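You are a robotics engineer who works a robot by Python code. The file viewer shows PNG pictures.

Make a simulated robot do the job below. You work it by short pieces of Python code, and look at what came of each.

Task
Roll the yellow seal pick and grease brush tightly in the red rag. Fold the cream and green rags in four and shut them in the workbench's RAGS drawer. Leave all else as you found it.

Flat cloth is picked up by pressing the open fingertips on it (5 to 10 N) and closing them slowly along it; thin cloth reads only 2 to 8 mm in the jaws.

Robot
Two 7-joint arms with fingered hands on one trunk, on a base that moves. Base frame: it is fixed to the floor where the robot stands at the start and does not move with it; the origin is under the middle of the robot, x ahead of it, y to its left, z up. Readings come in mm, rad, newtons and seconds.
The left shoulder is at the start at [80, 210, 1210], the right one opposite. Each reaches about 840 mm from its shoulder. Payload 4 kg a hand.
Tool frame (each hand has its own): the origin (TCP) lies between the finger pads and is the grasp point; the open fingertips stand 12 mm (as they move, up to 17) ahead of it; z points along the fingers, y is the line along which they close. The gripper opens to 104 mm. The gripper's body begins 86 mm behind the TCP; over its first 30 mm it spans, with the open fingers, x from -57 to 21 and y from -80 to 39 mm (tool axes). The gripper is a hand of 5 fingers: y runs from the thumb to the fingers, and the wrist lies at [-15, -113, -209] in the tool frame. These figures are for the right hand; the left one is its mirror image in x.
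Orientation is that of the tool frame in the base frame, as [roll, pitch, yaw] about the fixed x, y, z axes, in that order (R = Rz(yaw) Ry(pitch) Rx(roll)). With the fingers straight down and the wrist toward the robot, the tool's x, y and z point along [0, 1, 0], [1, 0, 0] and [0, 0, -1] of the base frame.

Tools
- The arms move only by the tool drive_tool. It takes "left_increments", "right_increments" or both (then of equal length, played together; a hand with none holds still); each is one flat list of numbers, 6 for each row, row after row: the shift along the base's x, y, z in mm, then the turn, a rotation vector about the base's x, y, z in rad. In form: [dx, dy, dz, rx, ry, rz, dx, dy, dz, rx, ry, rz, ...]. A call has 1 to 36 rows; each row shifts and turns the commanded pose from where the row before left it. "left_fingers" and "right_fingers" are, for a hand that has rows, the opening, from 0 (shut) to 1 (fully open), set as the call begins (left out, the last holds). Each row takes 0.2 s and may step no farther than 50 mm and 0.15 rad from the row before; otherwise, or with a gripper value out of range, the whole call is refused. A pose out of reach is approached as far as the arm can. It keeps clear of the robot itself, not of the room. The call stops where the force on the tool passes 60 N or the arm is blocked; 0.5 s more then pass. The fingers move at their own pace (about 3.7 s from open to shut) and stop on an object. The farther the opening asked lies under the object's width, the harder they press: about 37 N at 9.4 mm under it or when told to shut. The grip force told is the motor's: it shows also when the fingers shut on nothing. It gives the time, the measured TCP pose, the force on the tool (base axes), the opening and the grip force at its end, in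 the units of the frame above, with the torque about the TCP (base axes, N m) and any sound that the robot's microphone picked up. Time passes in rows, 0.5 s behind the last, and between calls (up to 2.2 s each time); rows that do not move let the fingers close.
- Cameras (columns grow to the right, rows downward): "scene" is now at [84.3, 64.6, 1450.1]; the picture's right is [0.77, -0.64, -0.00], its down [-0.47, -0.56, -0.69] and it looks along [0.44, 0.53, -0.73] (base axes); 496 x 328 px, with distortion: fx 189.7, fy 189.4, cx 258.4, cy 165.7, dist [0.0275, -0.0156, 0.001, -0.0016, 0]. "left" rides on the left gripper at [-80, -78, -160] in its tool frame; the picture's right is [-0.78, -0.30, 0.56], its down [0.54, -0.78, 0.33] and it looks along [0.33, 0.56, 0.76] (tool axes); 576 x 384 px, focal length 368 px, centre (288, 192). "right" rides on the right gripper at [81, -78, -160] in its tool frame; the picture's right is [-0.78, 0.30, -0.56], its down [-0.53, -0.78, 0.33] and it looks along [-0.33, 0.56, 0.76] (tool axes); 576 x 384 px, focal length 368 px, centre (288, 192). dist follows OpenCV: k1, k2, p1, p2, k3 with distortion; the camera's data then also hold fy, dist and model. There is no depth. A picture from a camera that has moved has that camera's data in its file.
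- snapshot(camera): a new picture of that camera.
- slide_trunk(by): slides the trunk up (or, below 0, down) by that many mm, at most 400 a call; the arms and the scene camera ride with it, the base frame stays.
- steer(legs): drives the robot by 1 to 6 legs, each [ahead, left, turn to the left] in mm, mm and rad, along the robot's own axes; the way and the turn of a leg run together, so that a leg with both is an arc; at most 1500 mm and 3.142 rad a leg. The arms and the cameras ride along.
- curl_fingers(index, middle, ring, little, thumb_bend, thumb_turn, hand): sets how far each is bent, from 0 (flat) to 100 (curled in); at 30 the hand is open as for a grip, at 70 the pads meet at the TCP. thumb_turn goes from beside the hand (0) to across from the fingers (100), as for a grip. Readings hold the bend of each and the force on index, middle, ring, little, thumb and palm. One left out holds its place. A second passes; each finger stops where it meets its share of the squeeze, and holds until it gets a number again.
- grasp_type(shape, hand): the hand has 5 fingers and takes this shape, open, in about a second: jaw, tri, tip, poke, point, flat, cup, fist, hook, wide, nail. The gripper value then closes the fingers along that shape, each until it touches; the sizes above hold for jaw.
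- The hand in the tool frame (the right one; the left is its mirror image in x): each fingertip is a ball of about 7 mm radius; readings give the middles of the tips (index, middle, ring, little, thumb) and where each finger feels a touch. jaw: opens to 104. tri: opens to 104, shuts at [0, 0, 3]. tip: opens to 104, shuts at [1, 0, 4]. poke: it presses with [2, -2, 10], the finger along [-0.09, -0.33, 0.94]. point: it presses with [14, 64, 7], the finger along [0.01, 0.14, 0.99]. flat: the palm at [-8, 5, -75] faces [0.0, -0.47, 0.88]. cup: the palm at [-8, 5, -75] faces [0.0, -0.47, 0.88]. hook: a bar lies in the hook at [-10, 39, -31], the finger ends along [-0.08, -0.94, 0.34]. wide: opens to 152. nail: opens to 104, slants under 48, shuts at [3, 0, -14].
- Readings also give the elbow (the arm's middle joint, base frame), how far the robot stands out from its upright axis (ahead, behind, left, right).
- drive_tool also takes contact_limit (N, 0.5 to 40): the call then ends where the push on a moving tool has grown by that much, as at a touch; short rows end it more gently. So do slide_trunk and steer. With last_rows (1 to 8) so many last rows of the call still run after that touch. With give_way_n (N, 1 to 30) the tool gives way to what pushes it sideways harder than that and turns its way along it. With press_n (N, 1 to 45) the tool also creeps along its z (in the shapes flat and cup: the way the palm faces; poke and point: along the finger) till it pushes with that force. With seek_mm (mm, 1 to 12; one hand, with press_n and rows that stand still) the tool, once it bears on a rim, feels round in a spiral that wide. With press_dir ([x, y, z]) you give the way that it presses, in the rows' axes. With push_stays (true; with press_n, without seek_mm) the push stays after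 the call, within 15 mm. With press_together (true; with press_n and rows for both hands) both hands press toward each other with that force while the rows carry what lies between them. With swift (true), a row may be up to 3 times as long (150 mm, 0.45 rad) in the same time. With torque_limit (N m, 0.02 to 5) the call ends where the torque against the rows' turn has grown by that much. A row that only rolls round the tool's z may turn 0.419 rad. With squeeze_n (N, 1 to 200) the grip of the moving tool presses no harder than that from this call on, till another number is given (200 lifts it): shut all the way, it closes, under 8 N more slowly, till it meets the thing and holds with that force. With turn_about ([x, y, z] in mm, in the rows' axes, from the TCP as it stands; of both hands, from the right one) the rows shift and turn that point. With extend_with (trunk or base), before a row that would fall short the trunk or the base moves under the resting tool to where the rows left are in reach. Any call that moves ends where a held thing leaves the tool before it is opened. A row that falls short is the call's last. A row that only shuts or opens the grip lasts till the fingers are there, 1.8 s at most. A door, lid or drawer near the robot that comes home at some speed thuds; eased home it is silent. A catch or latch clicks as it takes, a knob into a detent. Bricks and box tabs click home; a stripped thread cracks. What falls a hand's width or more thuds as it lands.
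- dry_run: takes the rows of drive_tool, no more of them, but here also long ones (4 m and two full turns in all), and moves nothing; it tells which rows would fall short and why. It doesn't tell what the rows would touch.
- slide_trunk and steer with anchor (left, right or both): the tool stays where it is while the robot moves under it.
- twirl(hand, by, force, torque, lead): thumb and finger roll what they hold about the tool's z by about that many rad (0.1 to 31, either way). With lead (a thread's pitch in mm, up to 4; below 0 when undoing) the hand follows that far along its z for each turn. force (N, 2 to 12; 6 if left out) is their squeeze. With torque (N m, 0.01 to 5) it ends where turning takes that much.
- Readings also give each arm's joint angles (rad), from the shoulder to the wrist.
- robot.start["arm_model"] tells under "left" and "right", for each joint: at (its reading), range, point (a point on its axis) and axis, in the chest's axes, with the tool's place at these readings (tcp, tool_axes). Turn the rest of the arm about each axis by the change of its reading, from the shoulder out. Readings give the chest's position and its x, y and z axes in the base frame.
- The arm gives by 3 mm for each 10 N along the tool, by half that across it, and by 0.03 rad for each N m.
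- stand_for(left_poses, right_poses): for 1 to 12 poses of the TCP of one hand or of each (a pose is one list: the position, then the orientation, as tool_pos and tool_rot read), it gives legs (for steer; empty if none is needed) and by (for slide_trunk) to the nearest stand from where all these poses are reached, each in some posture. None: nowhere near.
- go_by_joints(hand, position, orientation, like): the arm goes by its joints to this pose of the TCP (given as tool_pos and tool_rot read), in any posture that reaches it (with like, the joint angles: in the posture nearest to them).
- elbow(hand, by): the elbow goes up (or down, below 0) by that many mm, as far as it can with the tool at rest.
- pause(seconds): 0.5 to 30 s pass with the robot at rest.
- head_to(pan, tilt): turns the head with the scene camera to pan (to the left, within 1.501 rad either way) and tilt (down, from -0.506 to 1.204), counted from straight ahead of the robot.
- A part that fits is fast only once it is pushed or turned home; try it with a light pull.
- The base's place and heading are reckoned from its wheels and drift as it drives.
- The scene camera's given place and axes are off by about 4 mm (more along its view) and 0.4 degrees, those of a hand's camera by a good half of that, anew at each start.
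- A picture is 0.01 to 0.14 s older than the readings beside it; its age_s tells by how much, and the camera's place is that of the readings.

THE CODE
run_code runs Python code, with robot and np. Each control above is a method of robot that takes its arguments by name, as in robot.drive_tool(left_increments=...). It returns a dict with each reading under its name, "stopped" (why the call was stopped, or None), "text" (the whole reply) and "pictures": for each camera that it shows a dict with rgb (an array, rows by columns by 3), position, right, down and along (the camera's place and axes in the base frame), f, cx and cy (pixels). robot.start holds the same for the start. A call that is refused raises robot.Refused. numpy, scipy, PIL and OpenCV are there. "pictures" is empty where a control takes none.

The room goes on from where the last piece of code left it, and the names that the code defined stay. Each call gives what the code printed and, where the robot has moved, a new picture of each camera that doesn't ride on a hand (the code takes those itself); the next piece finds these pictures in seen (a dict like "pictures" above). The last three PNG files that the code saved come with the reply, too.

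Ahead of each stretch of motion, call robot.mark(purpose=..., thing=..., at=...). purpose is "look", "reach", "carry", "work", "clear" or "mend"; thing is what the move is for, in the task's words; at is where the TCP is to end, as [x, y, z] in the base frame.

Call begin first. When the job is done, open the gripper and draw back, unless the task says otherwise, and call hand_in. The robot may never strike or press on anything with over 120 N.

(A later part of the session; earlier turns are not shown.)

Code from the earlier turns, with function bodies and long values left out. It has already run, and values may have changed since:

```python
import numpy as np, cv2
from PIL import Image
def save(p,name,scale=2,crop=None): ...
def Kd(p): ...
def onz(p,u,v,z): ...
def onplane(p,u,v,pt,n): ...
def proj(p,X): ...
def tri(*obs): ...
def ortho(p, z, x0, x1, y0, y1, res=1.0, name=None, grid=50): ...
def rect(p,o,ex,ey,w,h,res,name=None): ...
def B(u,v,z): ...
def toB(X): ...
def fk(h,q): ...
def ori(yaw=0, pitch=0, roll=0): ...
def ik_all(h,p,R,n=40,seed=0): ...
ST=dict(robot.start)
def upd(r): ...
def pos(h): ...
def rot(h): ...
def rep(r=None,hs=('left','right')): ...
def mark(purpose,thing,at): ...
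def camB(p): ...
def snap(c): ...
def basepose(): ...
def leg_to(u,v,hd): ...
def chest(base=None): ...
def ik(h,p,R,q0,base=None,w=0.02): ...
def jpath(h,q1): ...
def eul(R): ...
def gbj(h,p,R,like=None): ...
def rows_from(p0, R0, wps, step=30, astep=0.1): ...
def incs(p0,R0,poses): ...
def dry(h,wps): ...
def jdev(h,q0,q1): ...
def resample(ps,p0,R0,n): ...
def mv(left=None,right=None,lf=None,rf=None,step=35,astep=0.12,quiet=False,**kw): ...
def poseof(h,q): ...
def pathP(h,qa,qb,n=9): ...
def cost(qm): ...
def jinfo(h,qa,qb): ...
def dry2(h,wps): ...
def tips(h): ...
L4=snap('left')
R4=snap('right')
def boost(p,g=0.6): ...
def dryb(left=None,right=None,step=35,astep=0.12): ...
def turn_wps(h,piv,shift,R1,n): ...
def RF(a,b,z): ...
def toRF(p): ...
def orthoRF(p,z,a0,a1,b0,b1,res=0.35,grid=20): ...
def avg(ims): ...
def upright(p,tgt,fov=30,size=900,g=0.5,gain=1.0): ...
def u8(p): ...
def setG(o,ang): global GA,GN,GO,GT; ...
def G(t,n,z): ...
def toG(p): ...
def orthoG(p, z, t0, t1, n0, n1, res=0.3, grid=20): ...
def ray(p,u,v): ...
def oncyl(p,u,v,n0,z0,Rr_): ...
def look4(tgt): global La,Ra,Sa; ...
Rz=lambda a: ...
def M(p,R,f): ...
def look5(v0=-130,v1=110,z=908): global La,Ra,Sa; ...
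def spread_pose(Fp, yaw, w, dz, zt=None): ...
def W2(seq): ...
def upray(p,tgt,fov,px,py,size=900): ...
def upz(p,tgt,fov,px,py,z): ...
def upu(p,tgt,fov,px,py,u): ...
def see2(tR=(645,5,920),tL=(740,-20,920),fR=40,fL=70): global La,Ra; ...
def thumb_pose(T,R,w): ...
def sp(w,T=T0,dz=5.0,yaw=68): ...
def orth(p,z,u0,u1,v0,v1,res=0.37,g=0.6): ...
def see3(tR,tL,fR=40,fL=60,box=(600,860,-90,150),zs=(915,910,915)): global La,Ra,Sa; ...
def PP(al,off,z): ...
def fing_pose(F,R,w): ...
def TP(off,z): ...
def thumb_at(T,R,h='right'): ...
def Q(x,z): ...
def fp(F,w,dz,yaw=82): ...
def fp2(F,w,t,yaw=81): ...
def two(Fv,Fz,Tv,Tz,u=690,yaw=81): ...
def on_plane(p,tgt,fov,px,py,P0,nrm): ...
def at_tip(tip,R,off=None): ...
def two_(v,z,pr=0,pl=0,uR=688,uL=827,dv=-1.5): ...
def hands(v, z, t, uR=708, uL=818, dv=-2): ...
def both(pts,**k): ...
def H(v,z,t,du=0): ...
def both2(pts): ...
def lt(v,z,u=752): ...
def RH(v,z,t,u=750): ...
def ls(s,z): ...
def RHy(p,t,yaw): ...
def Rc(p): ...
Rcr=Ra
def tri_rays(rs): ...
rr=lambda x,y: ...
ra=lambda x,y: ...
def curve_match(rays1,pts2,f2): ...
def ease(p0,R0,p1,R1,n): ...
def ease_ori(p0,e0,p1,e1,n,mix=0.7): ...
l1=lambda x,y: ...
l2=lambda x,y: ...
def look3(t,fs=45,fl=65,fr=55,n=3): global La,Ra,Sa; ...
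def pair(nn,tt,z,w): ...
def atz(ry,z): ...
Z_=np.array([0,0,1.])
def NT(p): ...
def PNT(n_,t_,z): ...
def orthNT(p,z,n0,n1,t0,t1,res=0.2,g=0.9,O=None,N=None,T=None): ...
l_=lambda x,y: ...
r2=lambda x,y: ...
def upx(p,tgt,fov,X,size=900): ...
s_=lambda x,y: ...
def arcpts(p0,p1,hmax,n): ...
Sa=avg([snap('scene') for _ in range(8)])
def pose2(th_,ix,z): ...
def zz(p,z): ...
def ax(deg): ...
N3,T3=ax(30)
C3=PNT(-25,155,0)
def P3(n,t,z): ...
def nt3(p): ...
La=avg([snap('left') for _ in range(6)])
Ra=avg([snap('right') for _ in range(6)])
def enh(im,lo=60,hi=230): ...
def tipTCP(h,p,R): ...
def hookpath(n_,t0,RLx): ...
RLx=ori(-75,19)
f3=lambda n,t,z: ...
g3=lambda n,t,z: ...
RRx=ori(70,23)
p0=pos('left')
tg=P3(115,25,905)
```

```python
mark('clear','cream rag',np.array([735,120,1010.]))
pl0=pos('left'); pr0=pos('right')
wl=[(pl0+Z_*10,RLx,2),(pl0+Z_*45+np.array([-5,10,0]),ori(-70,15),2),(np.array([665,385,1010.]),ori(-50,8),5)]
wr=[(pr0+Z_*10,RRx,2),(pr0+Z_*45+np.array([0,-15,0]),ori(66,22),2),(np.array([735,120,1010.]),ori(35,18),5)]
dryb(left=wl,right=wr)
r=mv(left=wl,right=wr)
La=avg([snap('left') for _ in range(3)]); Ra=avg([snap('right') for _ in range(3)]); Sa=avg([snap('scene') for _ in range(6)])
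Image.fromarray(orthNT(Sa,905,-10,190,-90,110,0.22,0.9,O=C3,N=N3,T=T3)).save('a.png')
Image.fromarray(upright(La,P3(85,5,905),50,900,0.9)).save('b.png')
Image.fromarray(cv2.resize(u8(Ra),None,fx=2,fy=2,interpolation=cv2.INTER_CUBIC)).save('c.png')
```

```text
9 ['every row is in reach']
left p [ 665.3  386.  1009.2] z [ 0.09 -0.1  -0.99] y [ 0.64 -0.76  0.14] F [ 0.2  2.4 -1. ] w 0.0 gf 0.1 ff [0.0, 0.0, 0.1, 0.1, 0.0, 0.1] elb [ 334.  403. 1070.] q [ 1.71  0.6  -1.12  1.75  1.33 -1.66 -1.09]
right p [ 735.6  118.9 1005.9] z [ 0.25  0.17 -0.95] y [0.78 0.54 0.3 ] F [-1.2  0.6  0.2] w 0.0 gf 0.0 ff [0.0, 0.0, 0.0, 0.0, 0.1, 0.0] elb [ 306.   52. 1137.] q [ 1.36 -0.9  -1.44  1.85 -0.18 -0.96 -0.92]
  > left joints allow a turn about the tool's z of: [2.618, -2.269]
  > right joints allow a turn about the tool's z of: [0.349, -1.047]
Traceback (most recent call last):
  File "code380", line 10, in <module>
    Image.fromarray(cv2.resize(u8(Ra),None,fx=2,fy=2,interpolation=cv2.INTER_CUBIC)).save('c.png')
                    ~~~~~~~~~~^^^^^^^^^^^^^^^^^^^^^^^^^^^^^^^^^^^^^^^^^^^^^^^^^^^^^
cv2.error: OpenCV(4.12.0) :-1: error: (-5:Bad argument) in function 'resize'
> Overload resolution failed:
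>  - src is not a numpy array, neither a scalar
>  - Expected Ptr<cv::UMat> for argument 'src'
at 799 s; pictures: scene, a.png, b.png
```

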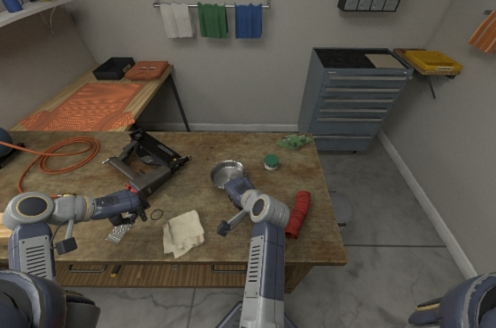

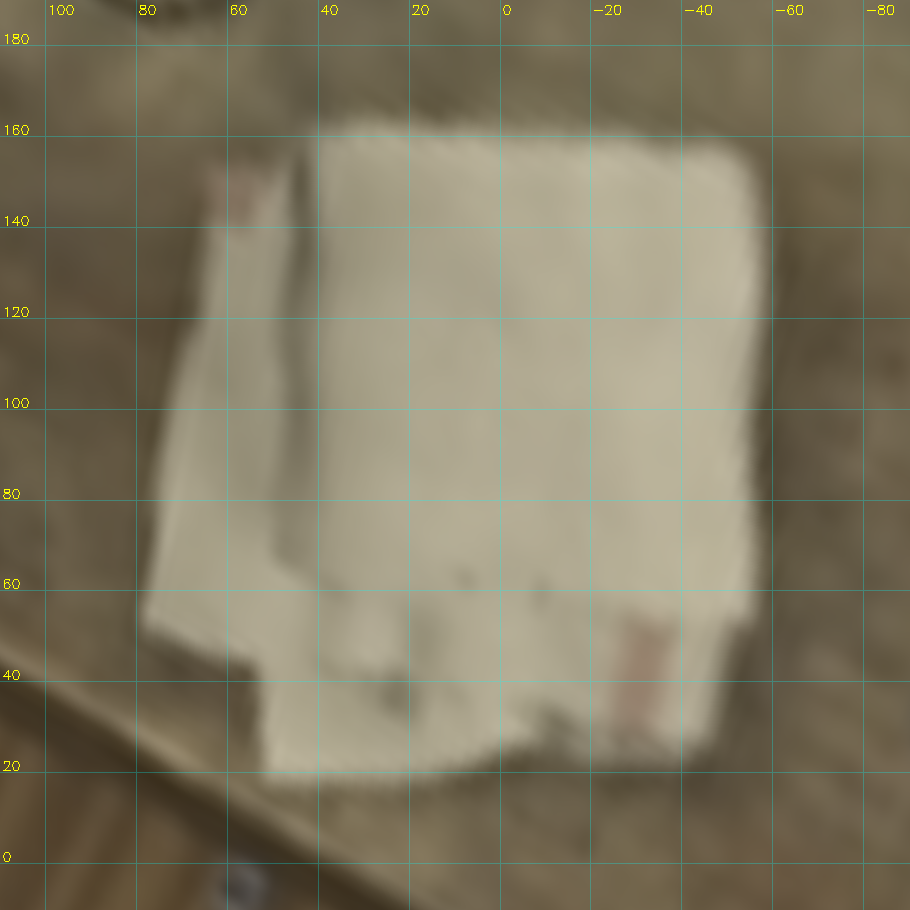

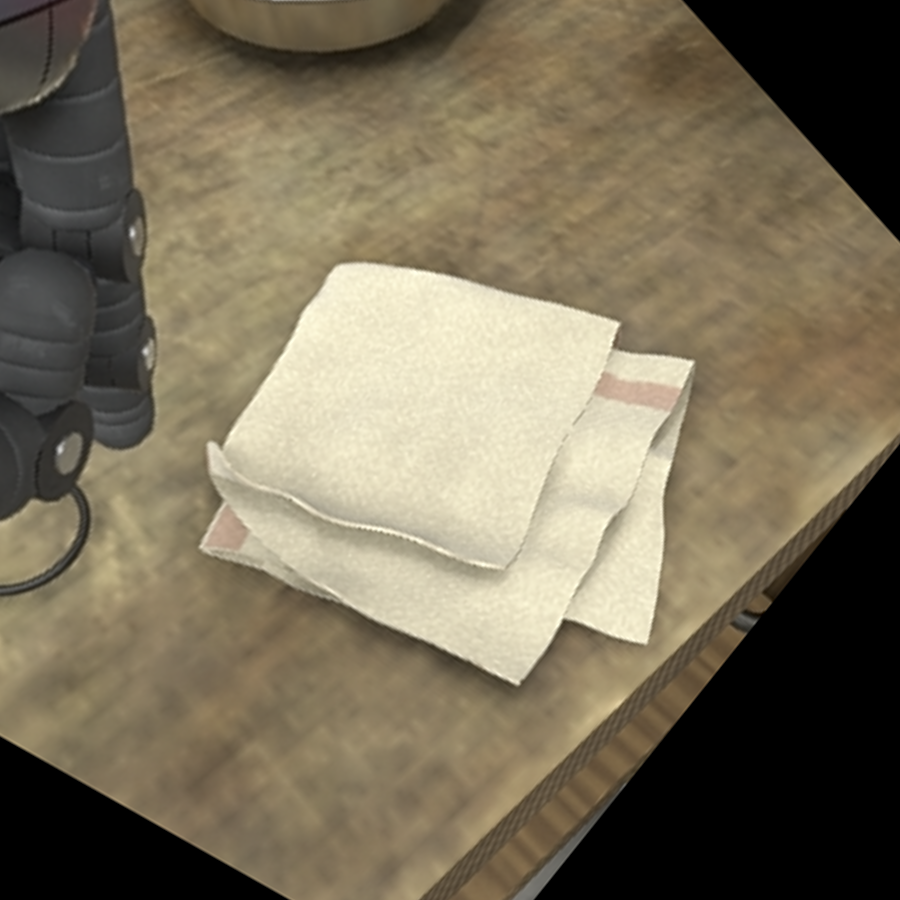

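```python
tg=np.array([1140,-150,915.])
Image.fromarray(upright(Sa,tg,16,900,0.9,1.3)).save('a.png')
Image.fromarray(upright(Ra,tg,35,900,0.7)).save('b.png')
Image.fromarray(upright(R4,tg,35,900,0.7)).save('c.png')
print(R4['position'],Rcr['position'],L4['position'],Ra['position'])
```

```text
[1018.245    1.661 1064.9  ] [ 786.769  -79.754 1173.8  ] [ 610.544  218.378 1123.9  ] [ 588.93   114.978 1134.4  ]
at 799 s; pictures: a.png, b.png, c.png
```

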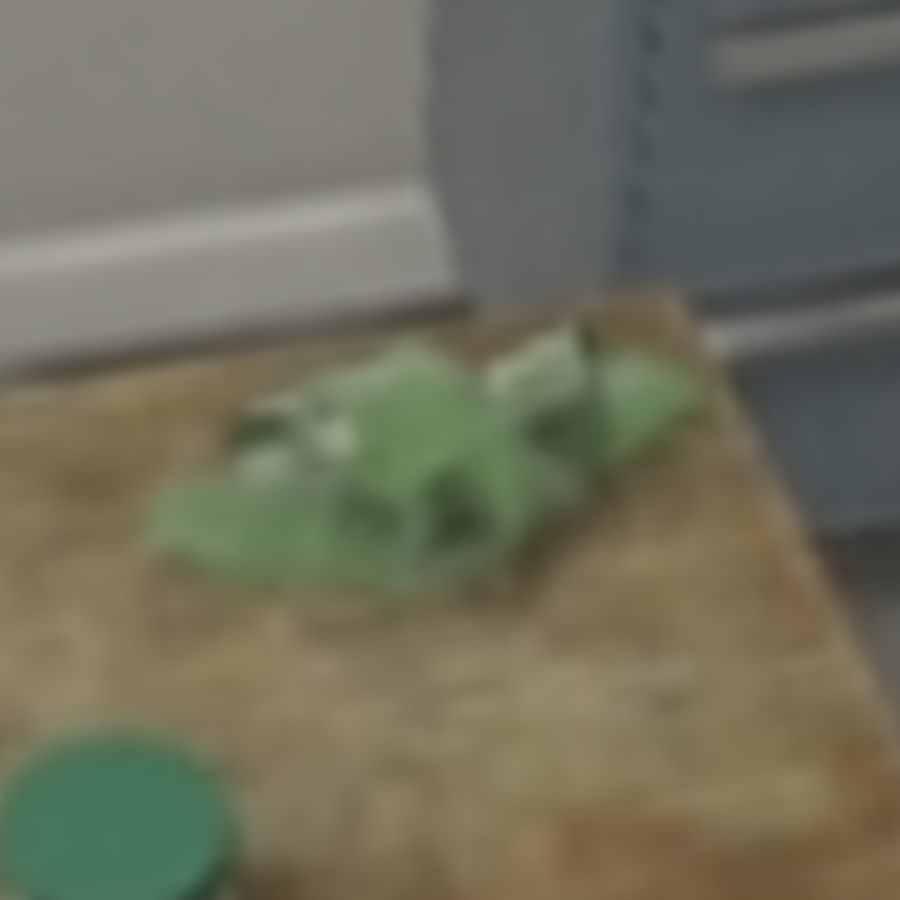

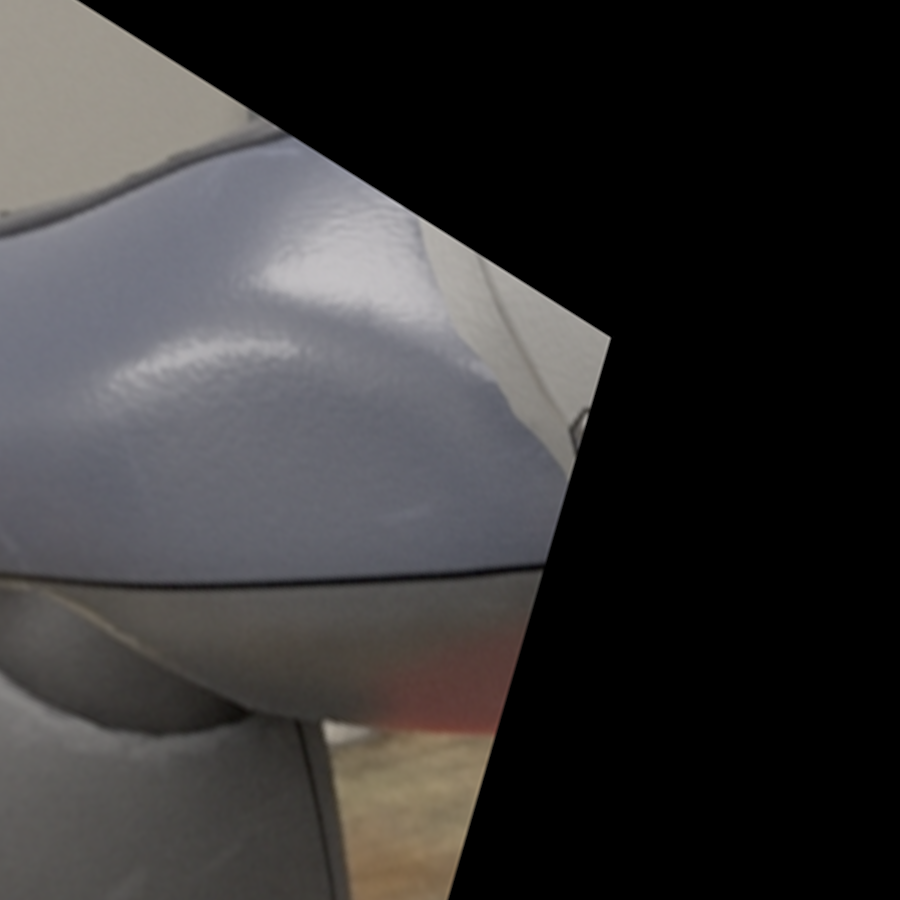

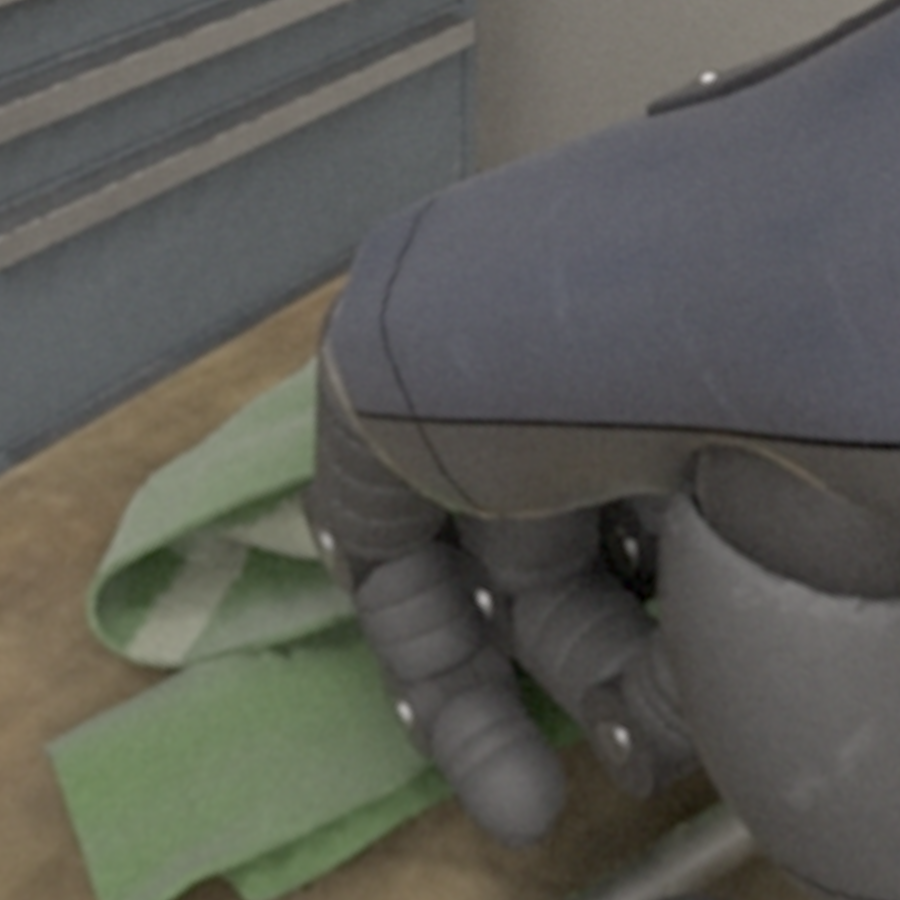

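```python
Image.fromarray(upright(Rcr,tg,32,900,0.7)).save('a.png')
Image.fromarray(upright(L4,tg,20,900,0.9)).save('b.png')
Image.fromarray(upright(R4,np.array([1120,-90,910.]),55,900,0.7)).save('c.png')
```

```text
at 799 s; pictures: a.png, b.png, c.png
```

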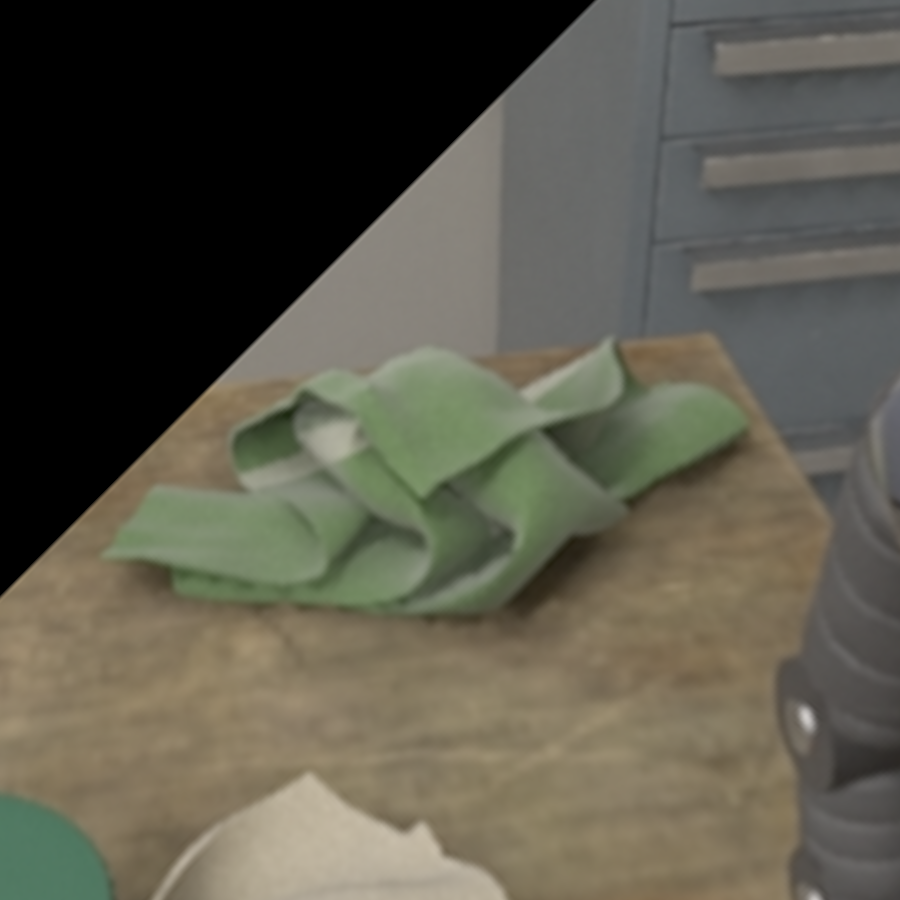

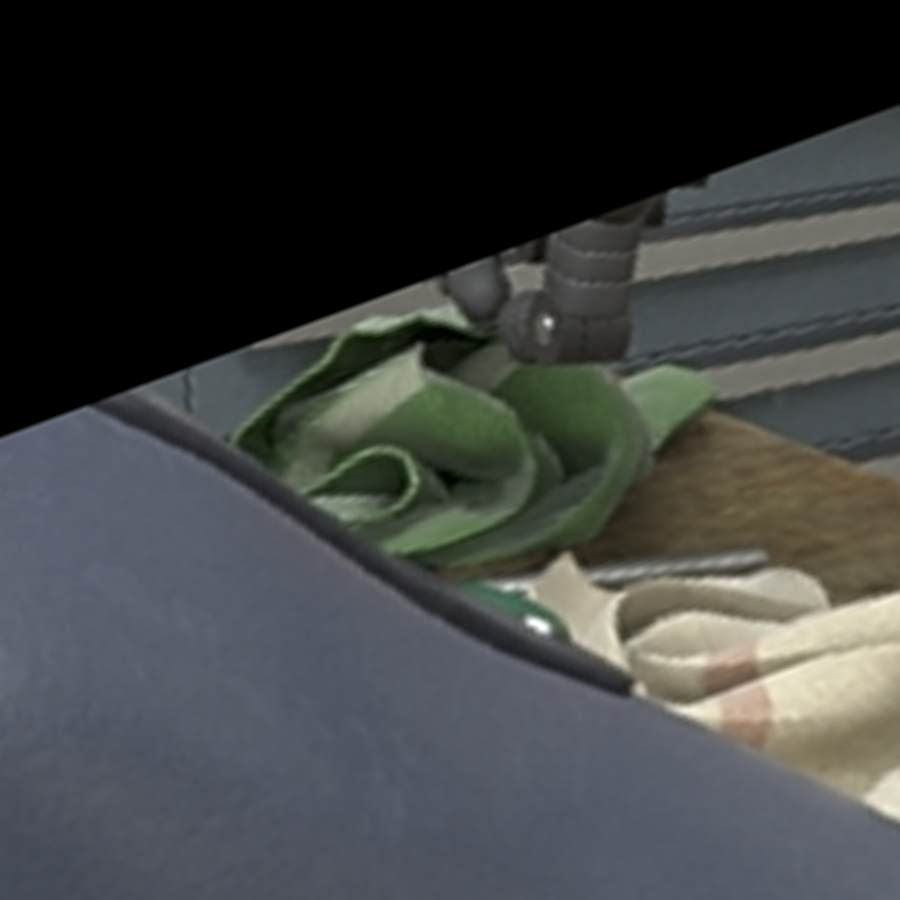

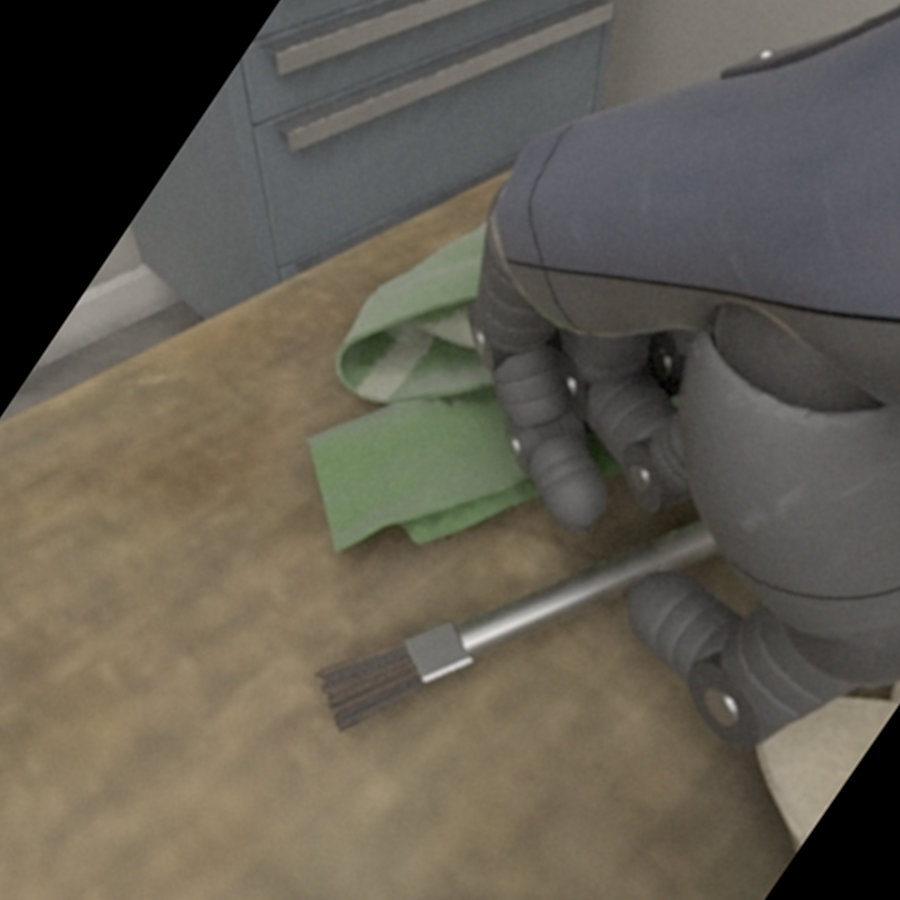

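```python
ry=upray(Rcr,tg,32,425,495,900)
for z in (920,930,940,950): print(z,atz(ry,z).round(1), upx(L4,tg,20,atz(ry,z),900) if True else '')
```

```text
920 [1114.1 -138.2  920. ] (np.float64(469.53142542354703), np.float64(464.6840924801075))
930 [1101.2 -135.9  930. ] (np.float64(491.96962967672164), np.float64(441.57398136836105))
940 [1088.3 -133.6  940. ] (np.float64(515.4487961147563), np.float64(417.3917366988758))
950 [1075.4 -131.3  950. ] (np.float64(540.0430840558203), np.float64(392.0609784697778))
at 799 s; pictures: none, as the robot has not moved
```

```python
qr=np.array(ST['right_joint angles'])
for P in ([1115,-130,935],[1060,-130,1000]):
  for e in ((0,20),(0,35),(0,45),(15,35),(-15,35)):
    q,i=ik('right',P,ori(*e),qr); print(P,e,q.round(2),i)
```

```text
[1115, -130, 935] (0, 20) [ 1.87 -0.6  -1.57  1.31 -0.14  0.12 -0.54] {'err': 196.2, 'rerr': 0.504, 'marg': 0.0, 'elb': array([ 405.,   -6., 1075.]), 'wr': array([ 696.,  -61., 1028.])}
[1115, -130, 935] (0, 35) [ 1.87 -0.59 -1.57  1.3  -0.27  0.16 -0.39] {'err': 195.6, 'rerr': 0.309, 'marg': 0.0, 'elb': array([ 403.,  -10., 1073.]), 'wr': array([ 695.,  -63., 1021.])}
[1115, -130, 935] (0, 45) [ 1.87 -0.58 -1.57  1.29 -0.31  0.19 -0.32] {'err': 195.5, 'rerr': 0.214, 'marg': 0.0, 'elb': array([ 403.,  -12., 1071.]), 'wr': array([ 694.,  -65., 1017.])}
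[1115, -130, 935] (15, 35) [ 1.87 -0.57 -1.57  1.31 -0.6   0.15 -0.11] {'err': 196.1, 'rerr': 0.473, 'marg': 0.0, 'elb': array([ 402.,  -14., 1070.]), 'wr': array([ 694.,  -70., 1020.])}
[1115, -130, 935] (-15, 35) [ 1.87 -0.61 -1.57  1.29  0.01  0.19 -0.6 ] {'err': 195.5, 'rerr': 0.235, 'marg': 0.0, 'elb': array([ 405.,   -6., 1076.]), 'wr': array([ 696.,  -56., 1023.])}
[1060, -130, 1000] (0, 20) [ 1.87 -0.68 -1.57  1.41 -0.1   0.06 -0.66] {'err': 134.0, 'rerr': 0.538, 'marg': 0.0, 'elb': array([ 410.,   10., 1088.]), 'wr': array([ 701.,  -59., 1065.])}
[1060, -130, 1000] (0, 35) [ 1.87 -0.65 -1.57  1.39 -0.39  0.12 -0.31] {'err': 132.7, 'rerr': 0.354, 'marg': 0.0, 'elb': array([ 408.,    4., 1083.]), 'wr': array([ 700.,  -63., 1056.])}
[1060, -130, 1000] (0, 45) [ 1.87 -0.63 -1.57  1.38 -0.44  0.16 -0.23] {'err': 132.3, 'rerr': 0.255, 'marg': 0.0, 'elb': array([ 407.,    0., 1080.]), 'wr': array([ 698.,  -65., 1049.])}
[1060, -130, 1000] (15, 35) [ 1.87 -0.62 -1.57  1.4  -0.98  0.12  0.23] {'err': 133.7, 'rerr': 0.505, 'marg': 0.0, 'elb': array([ 406.,   -2., 1078.]), 'wr': array([ 697.,  -73., 1053.])}
[1060, -130, 1000] (-15, 35) [ 1.87 -0.68 -1.57  1.37  0.06  0.15 -0.72] {'err': 132.4, 'rerr': 0.274, 'marg': 0.0, 'elb': array([ 410.,   10., 1088.]), 'wr': array([ 702.,  -53., 1058.])}
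at 799 s; pictures: none, as the robot has not moved
```

```python
qs=np.array(robot.start['arm_model']['right']['at'])
for P in ([1110,-135,935],[1050,-130,1010],[900,-130,1060]):
  for e in ((0,20),(0,35),(0,45),(-15,35)):
    q,i=ik('right',P,ori(*e),qs); print(P,e,q.round(2),i)
def jpath(h,q0,q1,n=10):
    c,C=chest()
    for s in np.linspace(0,1,n+1):
        a,b,pts=fk(h,q0+(q1-q0)*s); print(round(s,1),(C@a+c).round(),'z',(C@b)[:,2].round(2),'elb',(C@pts[3]+c).round(),'wr',(C@pts[5]+c).round())
q1,_=ik('right',[1000,-130,1050],ori(0,35),qs); jpath('right',qr,q1)
```

```text
[1110, -135, 935] (0, 20) [-0.06  1.16  0.79  0.03 -0.95 -0.17  0.18] {'err': 2.8, 'rerr': 0.02, 'marg': 0.0, 'elb': array([ 642., -145., 1190.]), 'wr': array([ 926., -150., 1090.])}
[1110, -135, 935] (0, 35) [-0.12  1.01  0.78  0.18 -0.86  0.11  0.14] {'err': 0.1, 'rerr': 0.0, 'marg': 0.14, 'elb': array([ 618., -132., 1151.]), 'wr': array([ 897., -150., 1041.])}
[1110, -135, 935] (0, 45) [-0.07  1.    0.91  0.03 -0.81  0.4  -0.07] {'err': 0.8, 'rerr': 0.005, 'marg': 0.0, 'elb': array([ 618., -143., 1150.]), 'wr': array([ 881., -150., 1004.])}
[1110, -135, 935] (-15, 35) [-0.17  1.08  1.5   0.03 -0.29  0.38 -1.04] {'err': 1.9, 'rerr': 0.013, 'marg': 0.0, 'elb': array([ 632., -112., 1181.]), 'wr': array([ 898.,  -98., 1043.])}
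[1050, -130, 1010] (0, 20) [-0.43  0.96  0.89  0.91 -0.37 -0.66 -0.39] {'err': 0.0, 'rerr': 0.0, 'marg': 0.87, 'elb': array([ 584.,  -63., 1139.]), 'wr': array([ 872., -145., 1168.])}
[1050, -130, 1010] (0, 35) [-0.38  0.72  0.63  1.   -0.04 -0.38 -0.39] {'err': 0.0, 'rerr': 0.001, 'marg': 0.96, 'elb': array([ 542.,  -95., 1086.]), 'wr': array([ 837., -145., 1116.])}
[1050, -130, 1010] (0, 45) [-0.17  0.59  0.2   0.98 -0.19 -0.13  0.08] {'err': 0.0, 'rerr': 0.001, 'marg': 0.94, 'elb': array([ 521., -145., 1062.]), 'wr': array([ 822., -145., 1078.])}
[1050, -130, 1010] (-15, 35) [-0.57  0.82  0.88  0.94 -1.09 -0.33  0.53] {'err': 0.0, 'rerr': 0.0, 'marg': 0.9, 'elb': array([ 543.,  -49., 1108.]), 'wr': array([ 840.,  -89., 1116.])}
[900, -130, 1060] (0, 20) [-0.82  0.65  1.03  1.71 -0.25 -1.07 -0.39] {'err': 0.0, 'rerr': 0.0, 'marg': 0.86, 'elb': array([ 479.,  -36., 1077.]), 'wr': array([ 722., -145., 1218.])}
[900, -130, 1060] (0, 35) [-0.88  0.35  0.96  1.76 -0.06 -0.72 -0.24] {'err': 0.0, 'rerr': 0.0, 'marg': 0.8, 'elb': array([ 421.,  -93., 1037.]), 'wr': array([ 687., -145., 1166.])}
[900, -130, 1060] (0, 45) [-0.87  0.18  0.86  1.74 -0.07 -0.42 -0.07] {'err': 0.0, 'rerr': 0.0, 'marg': 0.83, 'elb': array([ 389., -134., 1025.]), 'wr': array([ 672., -145., 1128.])}
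[900, -130, 1060] (-15, 35) [-1.05  0.43  1.01  1.71 -0.69 -0.7   0.31] {'err': 0.0, 'rerr': 0.0, 'marg': 0.82, 'elb': array([ 416.,  -67., 1045.]), 'wr': array([ 690.,  -89., 1166.])}
0.0 [ 734.  117. 1006.] z [ 0.25  0.17 -0.95] elb [ 306.   51. 1137.] wr [ 602.    7. 1171.]
0.1 [682.  76. 907.] z [ 0.11  0.03 -0.99] elb [ 276.    9. 1106.] wr [ 576.  -10. 1103.]
0.2 [653.   5. 836.] z [ 0.04 -0.13 -0.99] elb [ 262.  -39. 1079.] wr [ 561.  -47. 1051.]
0.3 [655. -79. 799.] z [ 0.03 -0.27 -0.96] elb [ 265.  -87. 1056.] wr [ 564.  -96. 1019.]
0.4 [ 687. -158.  794.] z [ 0.06 -0.39 -0.92] elb [ 285. -128. 1039.] wr [ 584. -144. 1009.]
0.5 [ 741. -218.  816.] z [ 0.13 -0.45 -0.88] elb [ 319. -159. 1027.] wr [ 619. -183. 1018.]
0.6 [ 807. -251.  859.] z [ 0.22 -0.47 -0.86] elb [ 362. -175. 1022.] wr [ 660. -207. 1041.]
0.7 [ 872. -257.  911.] z [ 0.32 -0.43 -0.84] elb [ 408. -173. 1023.] wr [ 702. -214. 1073.]
0.8 [ 928. -237.  966.] z [ 0.42 -0.34 -0.84] elb [ 452. -154. 1032.] wr [ 739. -205. 1106.]
0.9 [ 972. -194. 1014.] z [ 0.51 -0.2  -0.84] elb [ 487. -119. 1049.] wr [ 767. -182. 1136.]
1.0 [1000. -130. 1050.] z [ 0.57 -0.   -0.82] elb [ 507.  -72. 1073.] wr [ 787. -145. 1156.]
at 799 s; pictures: none, as the robot has not moved
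```

```python
p0=pos('right')
for P,e in (([850,-135,1075],(0,35)),([820,-150,1090],(0,35)),([1050,-130,1030],(0,35))):
    w=ease_ori(p0,(35,18,0),P,(*e,0),9)
    print(P); dry('right',w)
    q=qr.copy()
    for p_,R_,_ in w: q,i=ik('right',p_,R_,q)
    print(q.round(2),i)
```

```text
[850, -135, 1075]
9 every row is in reach
right fingertips at the last pose, as now bent (base frame): [[837.0, 205.0, 1073.0], [812.0, 181.0, 1111.0], [811.0, 164.0, 1116.0], [811.0, 151.0, 1121.0], [810.0, 197.0, 1107.0]]
[ 1.81 -0.55 -1.58  1.97  0.04 -0.79 -0.62] {'err': 0.0, 'rerr': 0.0, 'marg': 0.05, 'elb': array([ 392.,  -19., 1066.]), 'wr': array([ 637., -150., 1181.])}
[820, -150, 1090]
9 every row is in reach
right fingertips at the last pose, as now bent (base frame): [[815.0, 179.0, 1088.0], [790.0, 156.0, 1126.0], [789.0, 138.0, 1131.0], [789.0, 125.0, 1136.0], [788.0, 171.0, 1122.0]]
[ 1.71 -0.39 -1.53  2.1   0.05 -0.87 -0.46] {'err': 0.0, 'rerr': 0.0, 'marg': 0.16, 'elb': array([ 370.,  -59., 1045.]), 'wr': array([ 607., -165., 1196.])}
[1050, -130, 1030]
9 right hand would fall short: row 5, 6, 7, 8, 9 (row 5: joint 1 at its end (1 is at the shoulder); short by 56.0 mm and 0.105 rad; another posture of the arm reaches the last pose; with extend_with the robot looks for a place from which the rows are in reach)
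right fingertips at the last pose, as now bent (base frame): [[1020.0, 285.0, 1028.0], [995.0, 262.0, 1067.0], [994.0, 245.0, 1071.0], [994.0, 231.0, 1076.0], [993.0, 278.0, 1062.0]]
[ 1.87 -0.7  -1.56  1.45  2.25 -0.09 -3.  ] {'err': 120.7, 'rerr': 0.363, 'marg': 0.0, 'elb': array([ 411.,   15., 1092.]), 'wr': array([ 701.,  -65., 1076.])}
at 799 s; pictures: scene
```

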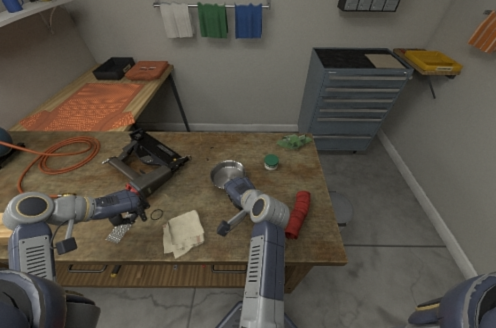

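```python
qa,_=ik('right',[820,-150,1090],ori(0,35),np.array([1.71,-0.39,-1.53,2.1,0.05,-0.87,-0.46]))
qb,i=ik('right',[1010,-135,1040],ori(0,35),np.array([-0.38,0.72,0.63,1.,-0.04,-0.38,-0.39])); print(qb.round(2),i)
jpath('right',qa,qb)
```

```text
[-0.46  0.62  0.66  1.27 -0.04 -0.54 -0.34] {'err': 0.0, 'rerr': 0.0, 'marg': 1.24, 'elb': array([ 512.,  -93., 1068.]), 'wr': array([ 797., -150., 1146.])}
0.0 [ 820. -150. 1090.] z [ 0.57 -0.   -0.82] elb [ 368.  -67. 1042.] wr [ 607. -165. 1196.]
0.1 [ 808. -165. 1027.] z [ 0.47 -0.07 -0.88] elb [ 348.  -94. 1034.] wr [ 610. -173. 1159.]
0.2 [ 803. -193.  983.] z [ 0.4  -0.15 -0.9 ] elb [ 340. -125. 1028.] wr [ 615. -188. 1130.]
0.3 [ 809. -227.  960.] z [ 0.37 -0.23 -0.9 ] elb [ 344. -154. 1024.] wr [ 626. -208. 1113.]
0.4 [ 828. -259.  957.] z [ 0.37 -0.3  -0.88] elb [ 360. -178. 1022.] wr [ 645. -227. 1107.]
0.5 [ 857. -282.  968.] z [ 0.4  -0.35 -0.85] elb [ 385. -194. 1022.] wr [ 669. -241. 1110.]
0.6 [ 893. -289.  988.] z [ 0.44 -0.35 -0.82] elb [ 416. -198. 1025.] wr [ 698. -246. 1119.]
0.7 [ 930. -280. 1011.] z [ 0.49 -0.32 -0.81] elb [ 449. -189. 1031.] wr [ 728. -241. 1131.]
0.8 [ 965. -252. 1030.] z [ 0.54 -0.26 -0.8 ] elb [ 479. -168. 1040.] wr [ 756. -224. 1142.]
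0.9 [ 993. -204. 1041.] z [ 0.57 -0.15 -0.81] elb [ 501. -135. 1053.] wr [ 780. -194. 1148.]
1.0 [1010. -135. 1040.] z [ 0.57  0.   -0.82] elb [ 512.  -93. 1068.] wr [ 797. -150. 1146.]
at 799 s; pictures: none, as the robot has not moved
```

```python
mark('reach','green rag',np.array([1090,-135,940.]))
w=ease_ori(p0,(35,18,0),[825,-165,1095],(0,35,0),10)
r=mv(right=w)
qa=np.array(ST['right_joint angles'])
for P in ([900,-150,1085],[960,-140,1060],[1010,-135,1040]):
    qb,i=ik('right',P,ori(0,35),np.array([-0.5,0.5,0.66,1.3,-0.04,-0.5,-0.39])); c,C=chest()
    zs=[(C@fk('right',qa+(qb-qa)*s)[0]+c) for s in np.linspace(0,1,21)]; k=np.argmin([z[2] for z in zs]); print(P,qb.round(2),zs[k].round())
```

```text
right p [ 823.9 -165.4 1095.4] z [ 0.57 -0.   -0.82] y [ 0.82 -0.    0.57] F [-0.6  0.6  0. ] w 0.0 gf 0.1 ff [0.1, 0.0, 0.0, 0.0, 0.0, 0.0] elb [ 410.   14. 1092.] q [ 1.86 -0.69 -1.45  2.1   0.15 -0.96 -0.87]
  > right joints allow a turn about the tool's z of: [0.524, 0.0]
[900, -150, 1085] [-0.61  0.34  0.69  1.81 -0.02 -0.82 -0.2 ] [ 733. -213.  930.]
[960, -140, 1060] [-0.56  0.49  0.7   1.53 -0.04 -0.67 -0.28] [ 746. -238.  906.]
[1010, -135, 1040] [-0.48  0.62  0.68  1.27 -0.05 -0.54 -0.35] [ 755. -261.  883.]
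at 801 s; pictures: scene
```

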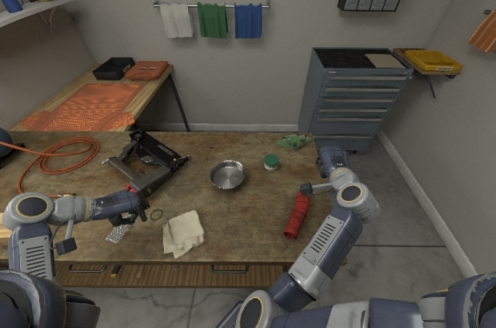

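```python
r=upd(robot.elbow(hand='right',by=-70)); rep(r,['right'])
qa=np.array(ST['right_joint angles'])
for P in ([900,-150,1085],[960,-140,1060],[1010,-135,1040]):
    qb,i=ik('right',P,ori(0,35),np.array([-0.5,0.5,0.66,1.3,-0.04,-0.5,-0.39])); c,C=chest()
    zs=[(C@fk('right',qa+(qb-qa)*s)[0]+c) for s in np.linspace(0,1,21)]; k=np.argmin([z[2] for z in zs]); print(P,qb.round(2),zs[k].round(),min(z[1] for z in zs).round())
Ra=avg([snap('right') for _ in range(3)]); Image.fromarray(upright(Ra,tg,32,900,0.7)).save('a.png')
```

```text
right p [ 824.5 -164.9 1095.7] z [ 0.57 -0.   -0.82] y [0.82 0.   0.57] F [ 1.  -1.   0.4] w 0.0 gf 0.0 ff [0.0, 0.0, 0.0, 0.0, 0.1, 0.0] elb [ 381.  -78. 1038.] q [ 1.85 -0.33 -1.65  2.1   0.09 -0.92 -0.43]
[900, -150, 1085] [-0.61  0.33  0.69  1.81 -0.02 -0.82 -0.2 ] [ 793. -208.  999.] -232.0
[960, -140, 1060] [-0.56  0.49  0.7   1.53 -0.04 -0.67 -0.28] [ 806. -233.  978.] -266.0
[1010, -135, 1040] [-0.48  0.62  0.68  1.27 -0.05 -0.54 -0.35] [ 815. -258.  958.] -303.0
at 802 s; pictures: scene, a.png
```

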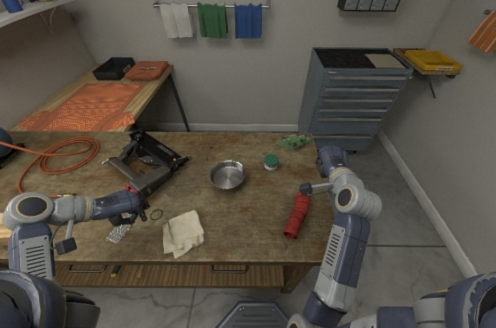

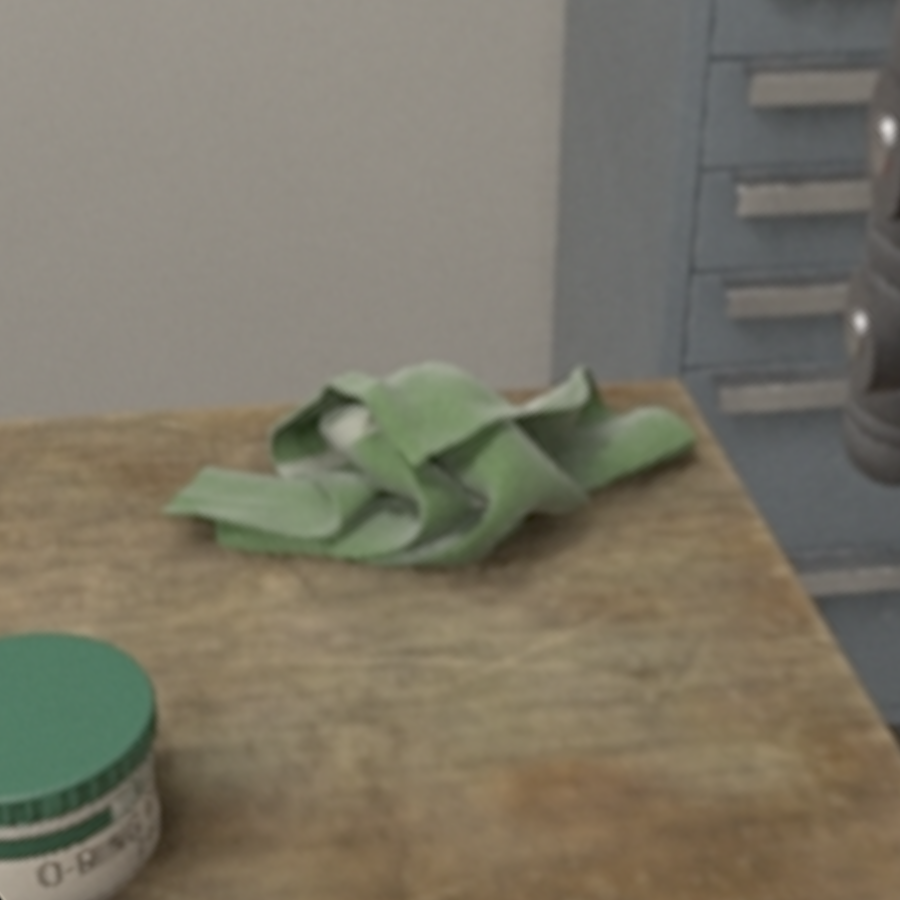

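```python
Rg0=Ra
for P in ([960,-140,1060],[900,-150,1085],[860,-160,1090],[825,-165,1095]):
    qb,i=ik('right',P,ori(0,35),np.array([-0.5,0.4,0.66,1.5,-0.04,-0.6,-0.3]))
    try:
        r=gbj('right',P,ori(0,35),qb); rep(r,['right']); break
    except robot.Refused as e: print(P,'refused',e)
```

```text
right p [ 959.8 -139.6 1060.3] z [ 0.57 -0.   -0.82] y [0.82 0.   0.57] F [-0.7 -2.1  1.8] w 0.0 gf 0.1 ff [0.0, 0.0, 0.0, 0.0, 0.0, 0.1] elb [ 473. -107. 1046.] q [-0.5   0.47  0.61  1.55 -0.04 -0.68 -0.23]
at 807 s; pictures: scene
```

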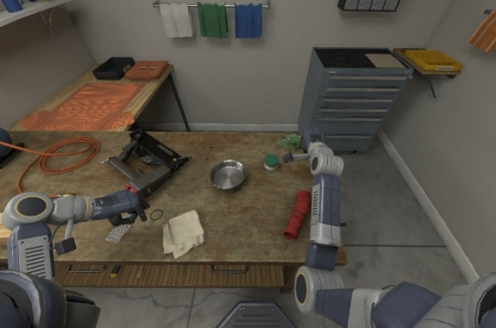

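```python
upd(robot.grasp_type(shape='tri',hand='right'))
Ra=avg([snap('right') for _ in range(4)]); Rg1=Ra
Image.fromarray(upright(Ra,tg,36,900,0.7)).save('a.png')
```

```text
at 808 s; pictures: scene, a.png
```

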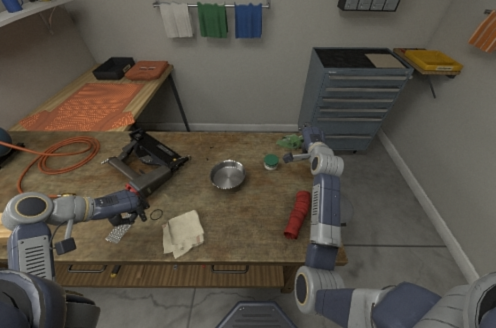

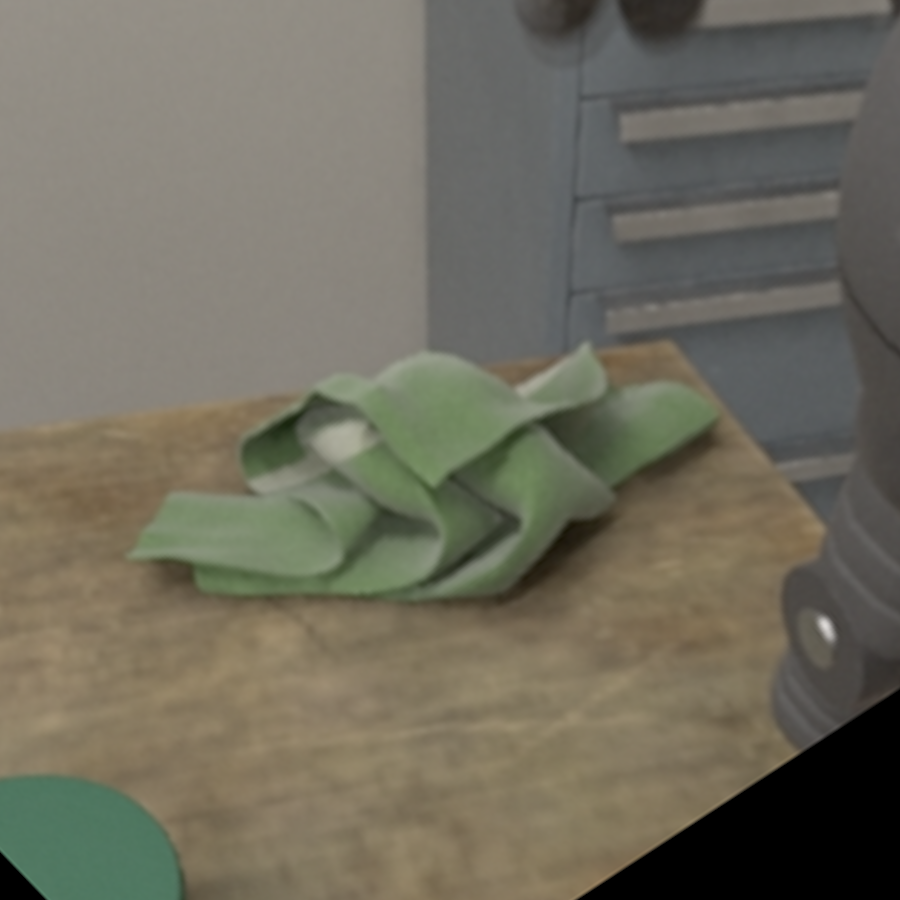

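```python
La=avg([snap('left') for _ in range(4)])
print(La['position'],proj(La,tg.reshape(1,3)))
Image.fromarray(upright(La,tg,18,900,0.9)).save('a.png')
rs=[upray(Rg1,tg,36,436,487,900),upray(Rg0,tg,32,417,467,900),upray(Rcr,tg,32,425,497,900)]
print(tri_rays(rs))
names=[k for k,v in globals().items() if isinstance(v,dict) and 'rgb' in v and 'position' in v]
for k in names:
    try:
        p=globals()[k]; uv=proj(p,tg.reshape(1,3))[0]; H,W=p['rgb'].shape[:2]
        if 0<uv[0]<W and 0<uv[1]<H and W>500: print(k,np.round(p['position']),uv.round())
    except Exception as e: pass
```

```text
[ 539.505  409.837 1157.3  ] [[231.401 -23.516]]
(array([1090.8, -133.3,  937.5]), [0.3, 0.5, 0.7])
Lr [ 585.  212. 1136.] [145. 178.]
L4 [ 611.  218. 1124.] [ 37. 189.]
R4 [1018.    2. 1065.] [366. 172.]
L5 [ 716.  125. 1146.] [ 94. 198.]
Ra [ 804.  -59. 1146.] [194. 251.]
L6 [ 648.  214. 1093.] [89. 50.]
L7 [ 640.  227. 1110.] [105.  50.]
L8 [ 674.  122. 1106.] [ 94. 100.]
L9 [ 680.  106. 1081.] [42. 78.]
L11 [ 706.  -16. 1214.] [104. 359.]
Rcr [ 787.  -80. 1174.] [301.  59.]
Ra0 [ 779. -189. 1104.] [466. 240.]
RD1 [ 918.  -21. 1136.] [348. 179.]
LA1 [ 789.  303. 1211.] [228.  59.]
LA2 [ 682.  241. 1227.] [328. 111.]
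RF1 [ 469.  150. 1092.] [446. 189.]
RG1 [ 609. -141. 1210.] [446.  38.]
RG2 [ 531.   70. 1217.] [307.  84.]
Rg0 [ 669.  -84. 1182.] [181. 202.]
Rg1 [ 804.  -59. 1146.] [194. 251.]
at 808 s; pictures: a.png
```

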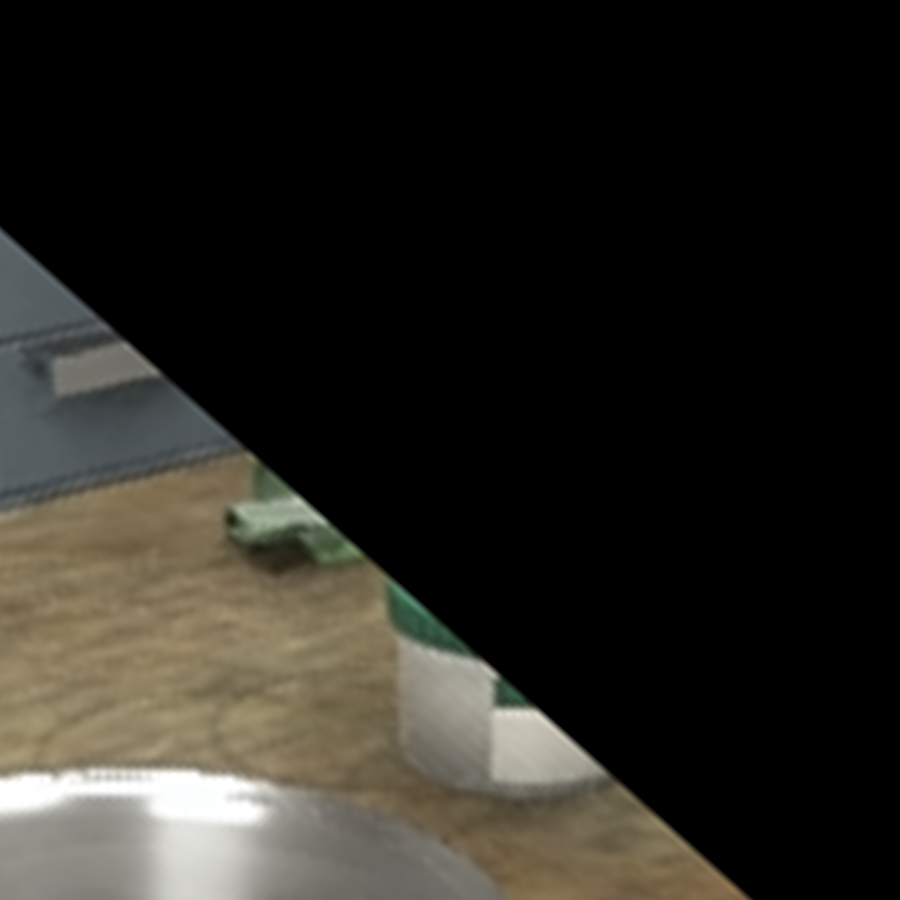

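```python
ims=[upright(globals()[k],tg,f,600,g) for k,f,g in (('L5',20,.9),('L8',20,.9),('LA1',18,.9),('LA2',18,.9),('RD1',40,.7),('L9',20,.9))]
Image.fromarray(np.vstack([np.hstack(ims[:3]),np.hstack(ims[3:])])).save('a.png')
```

```text
at 808 s; pictures: a.png
```

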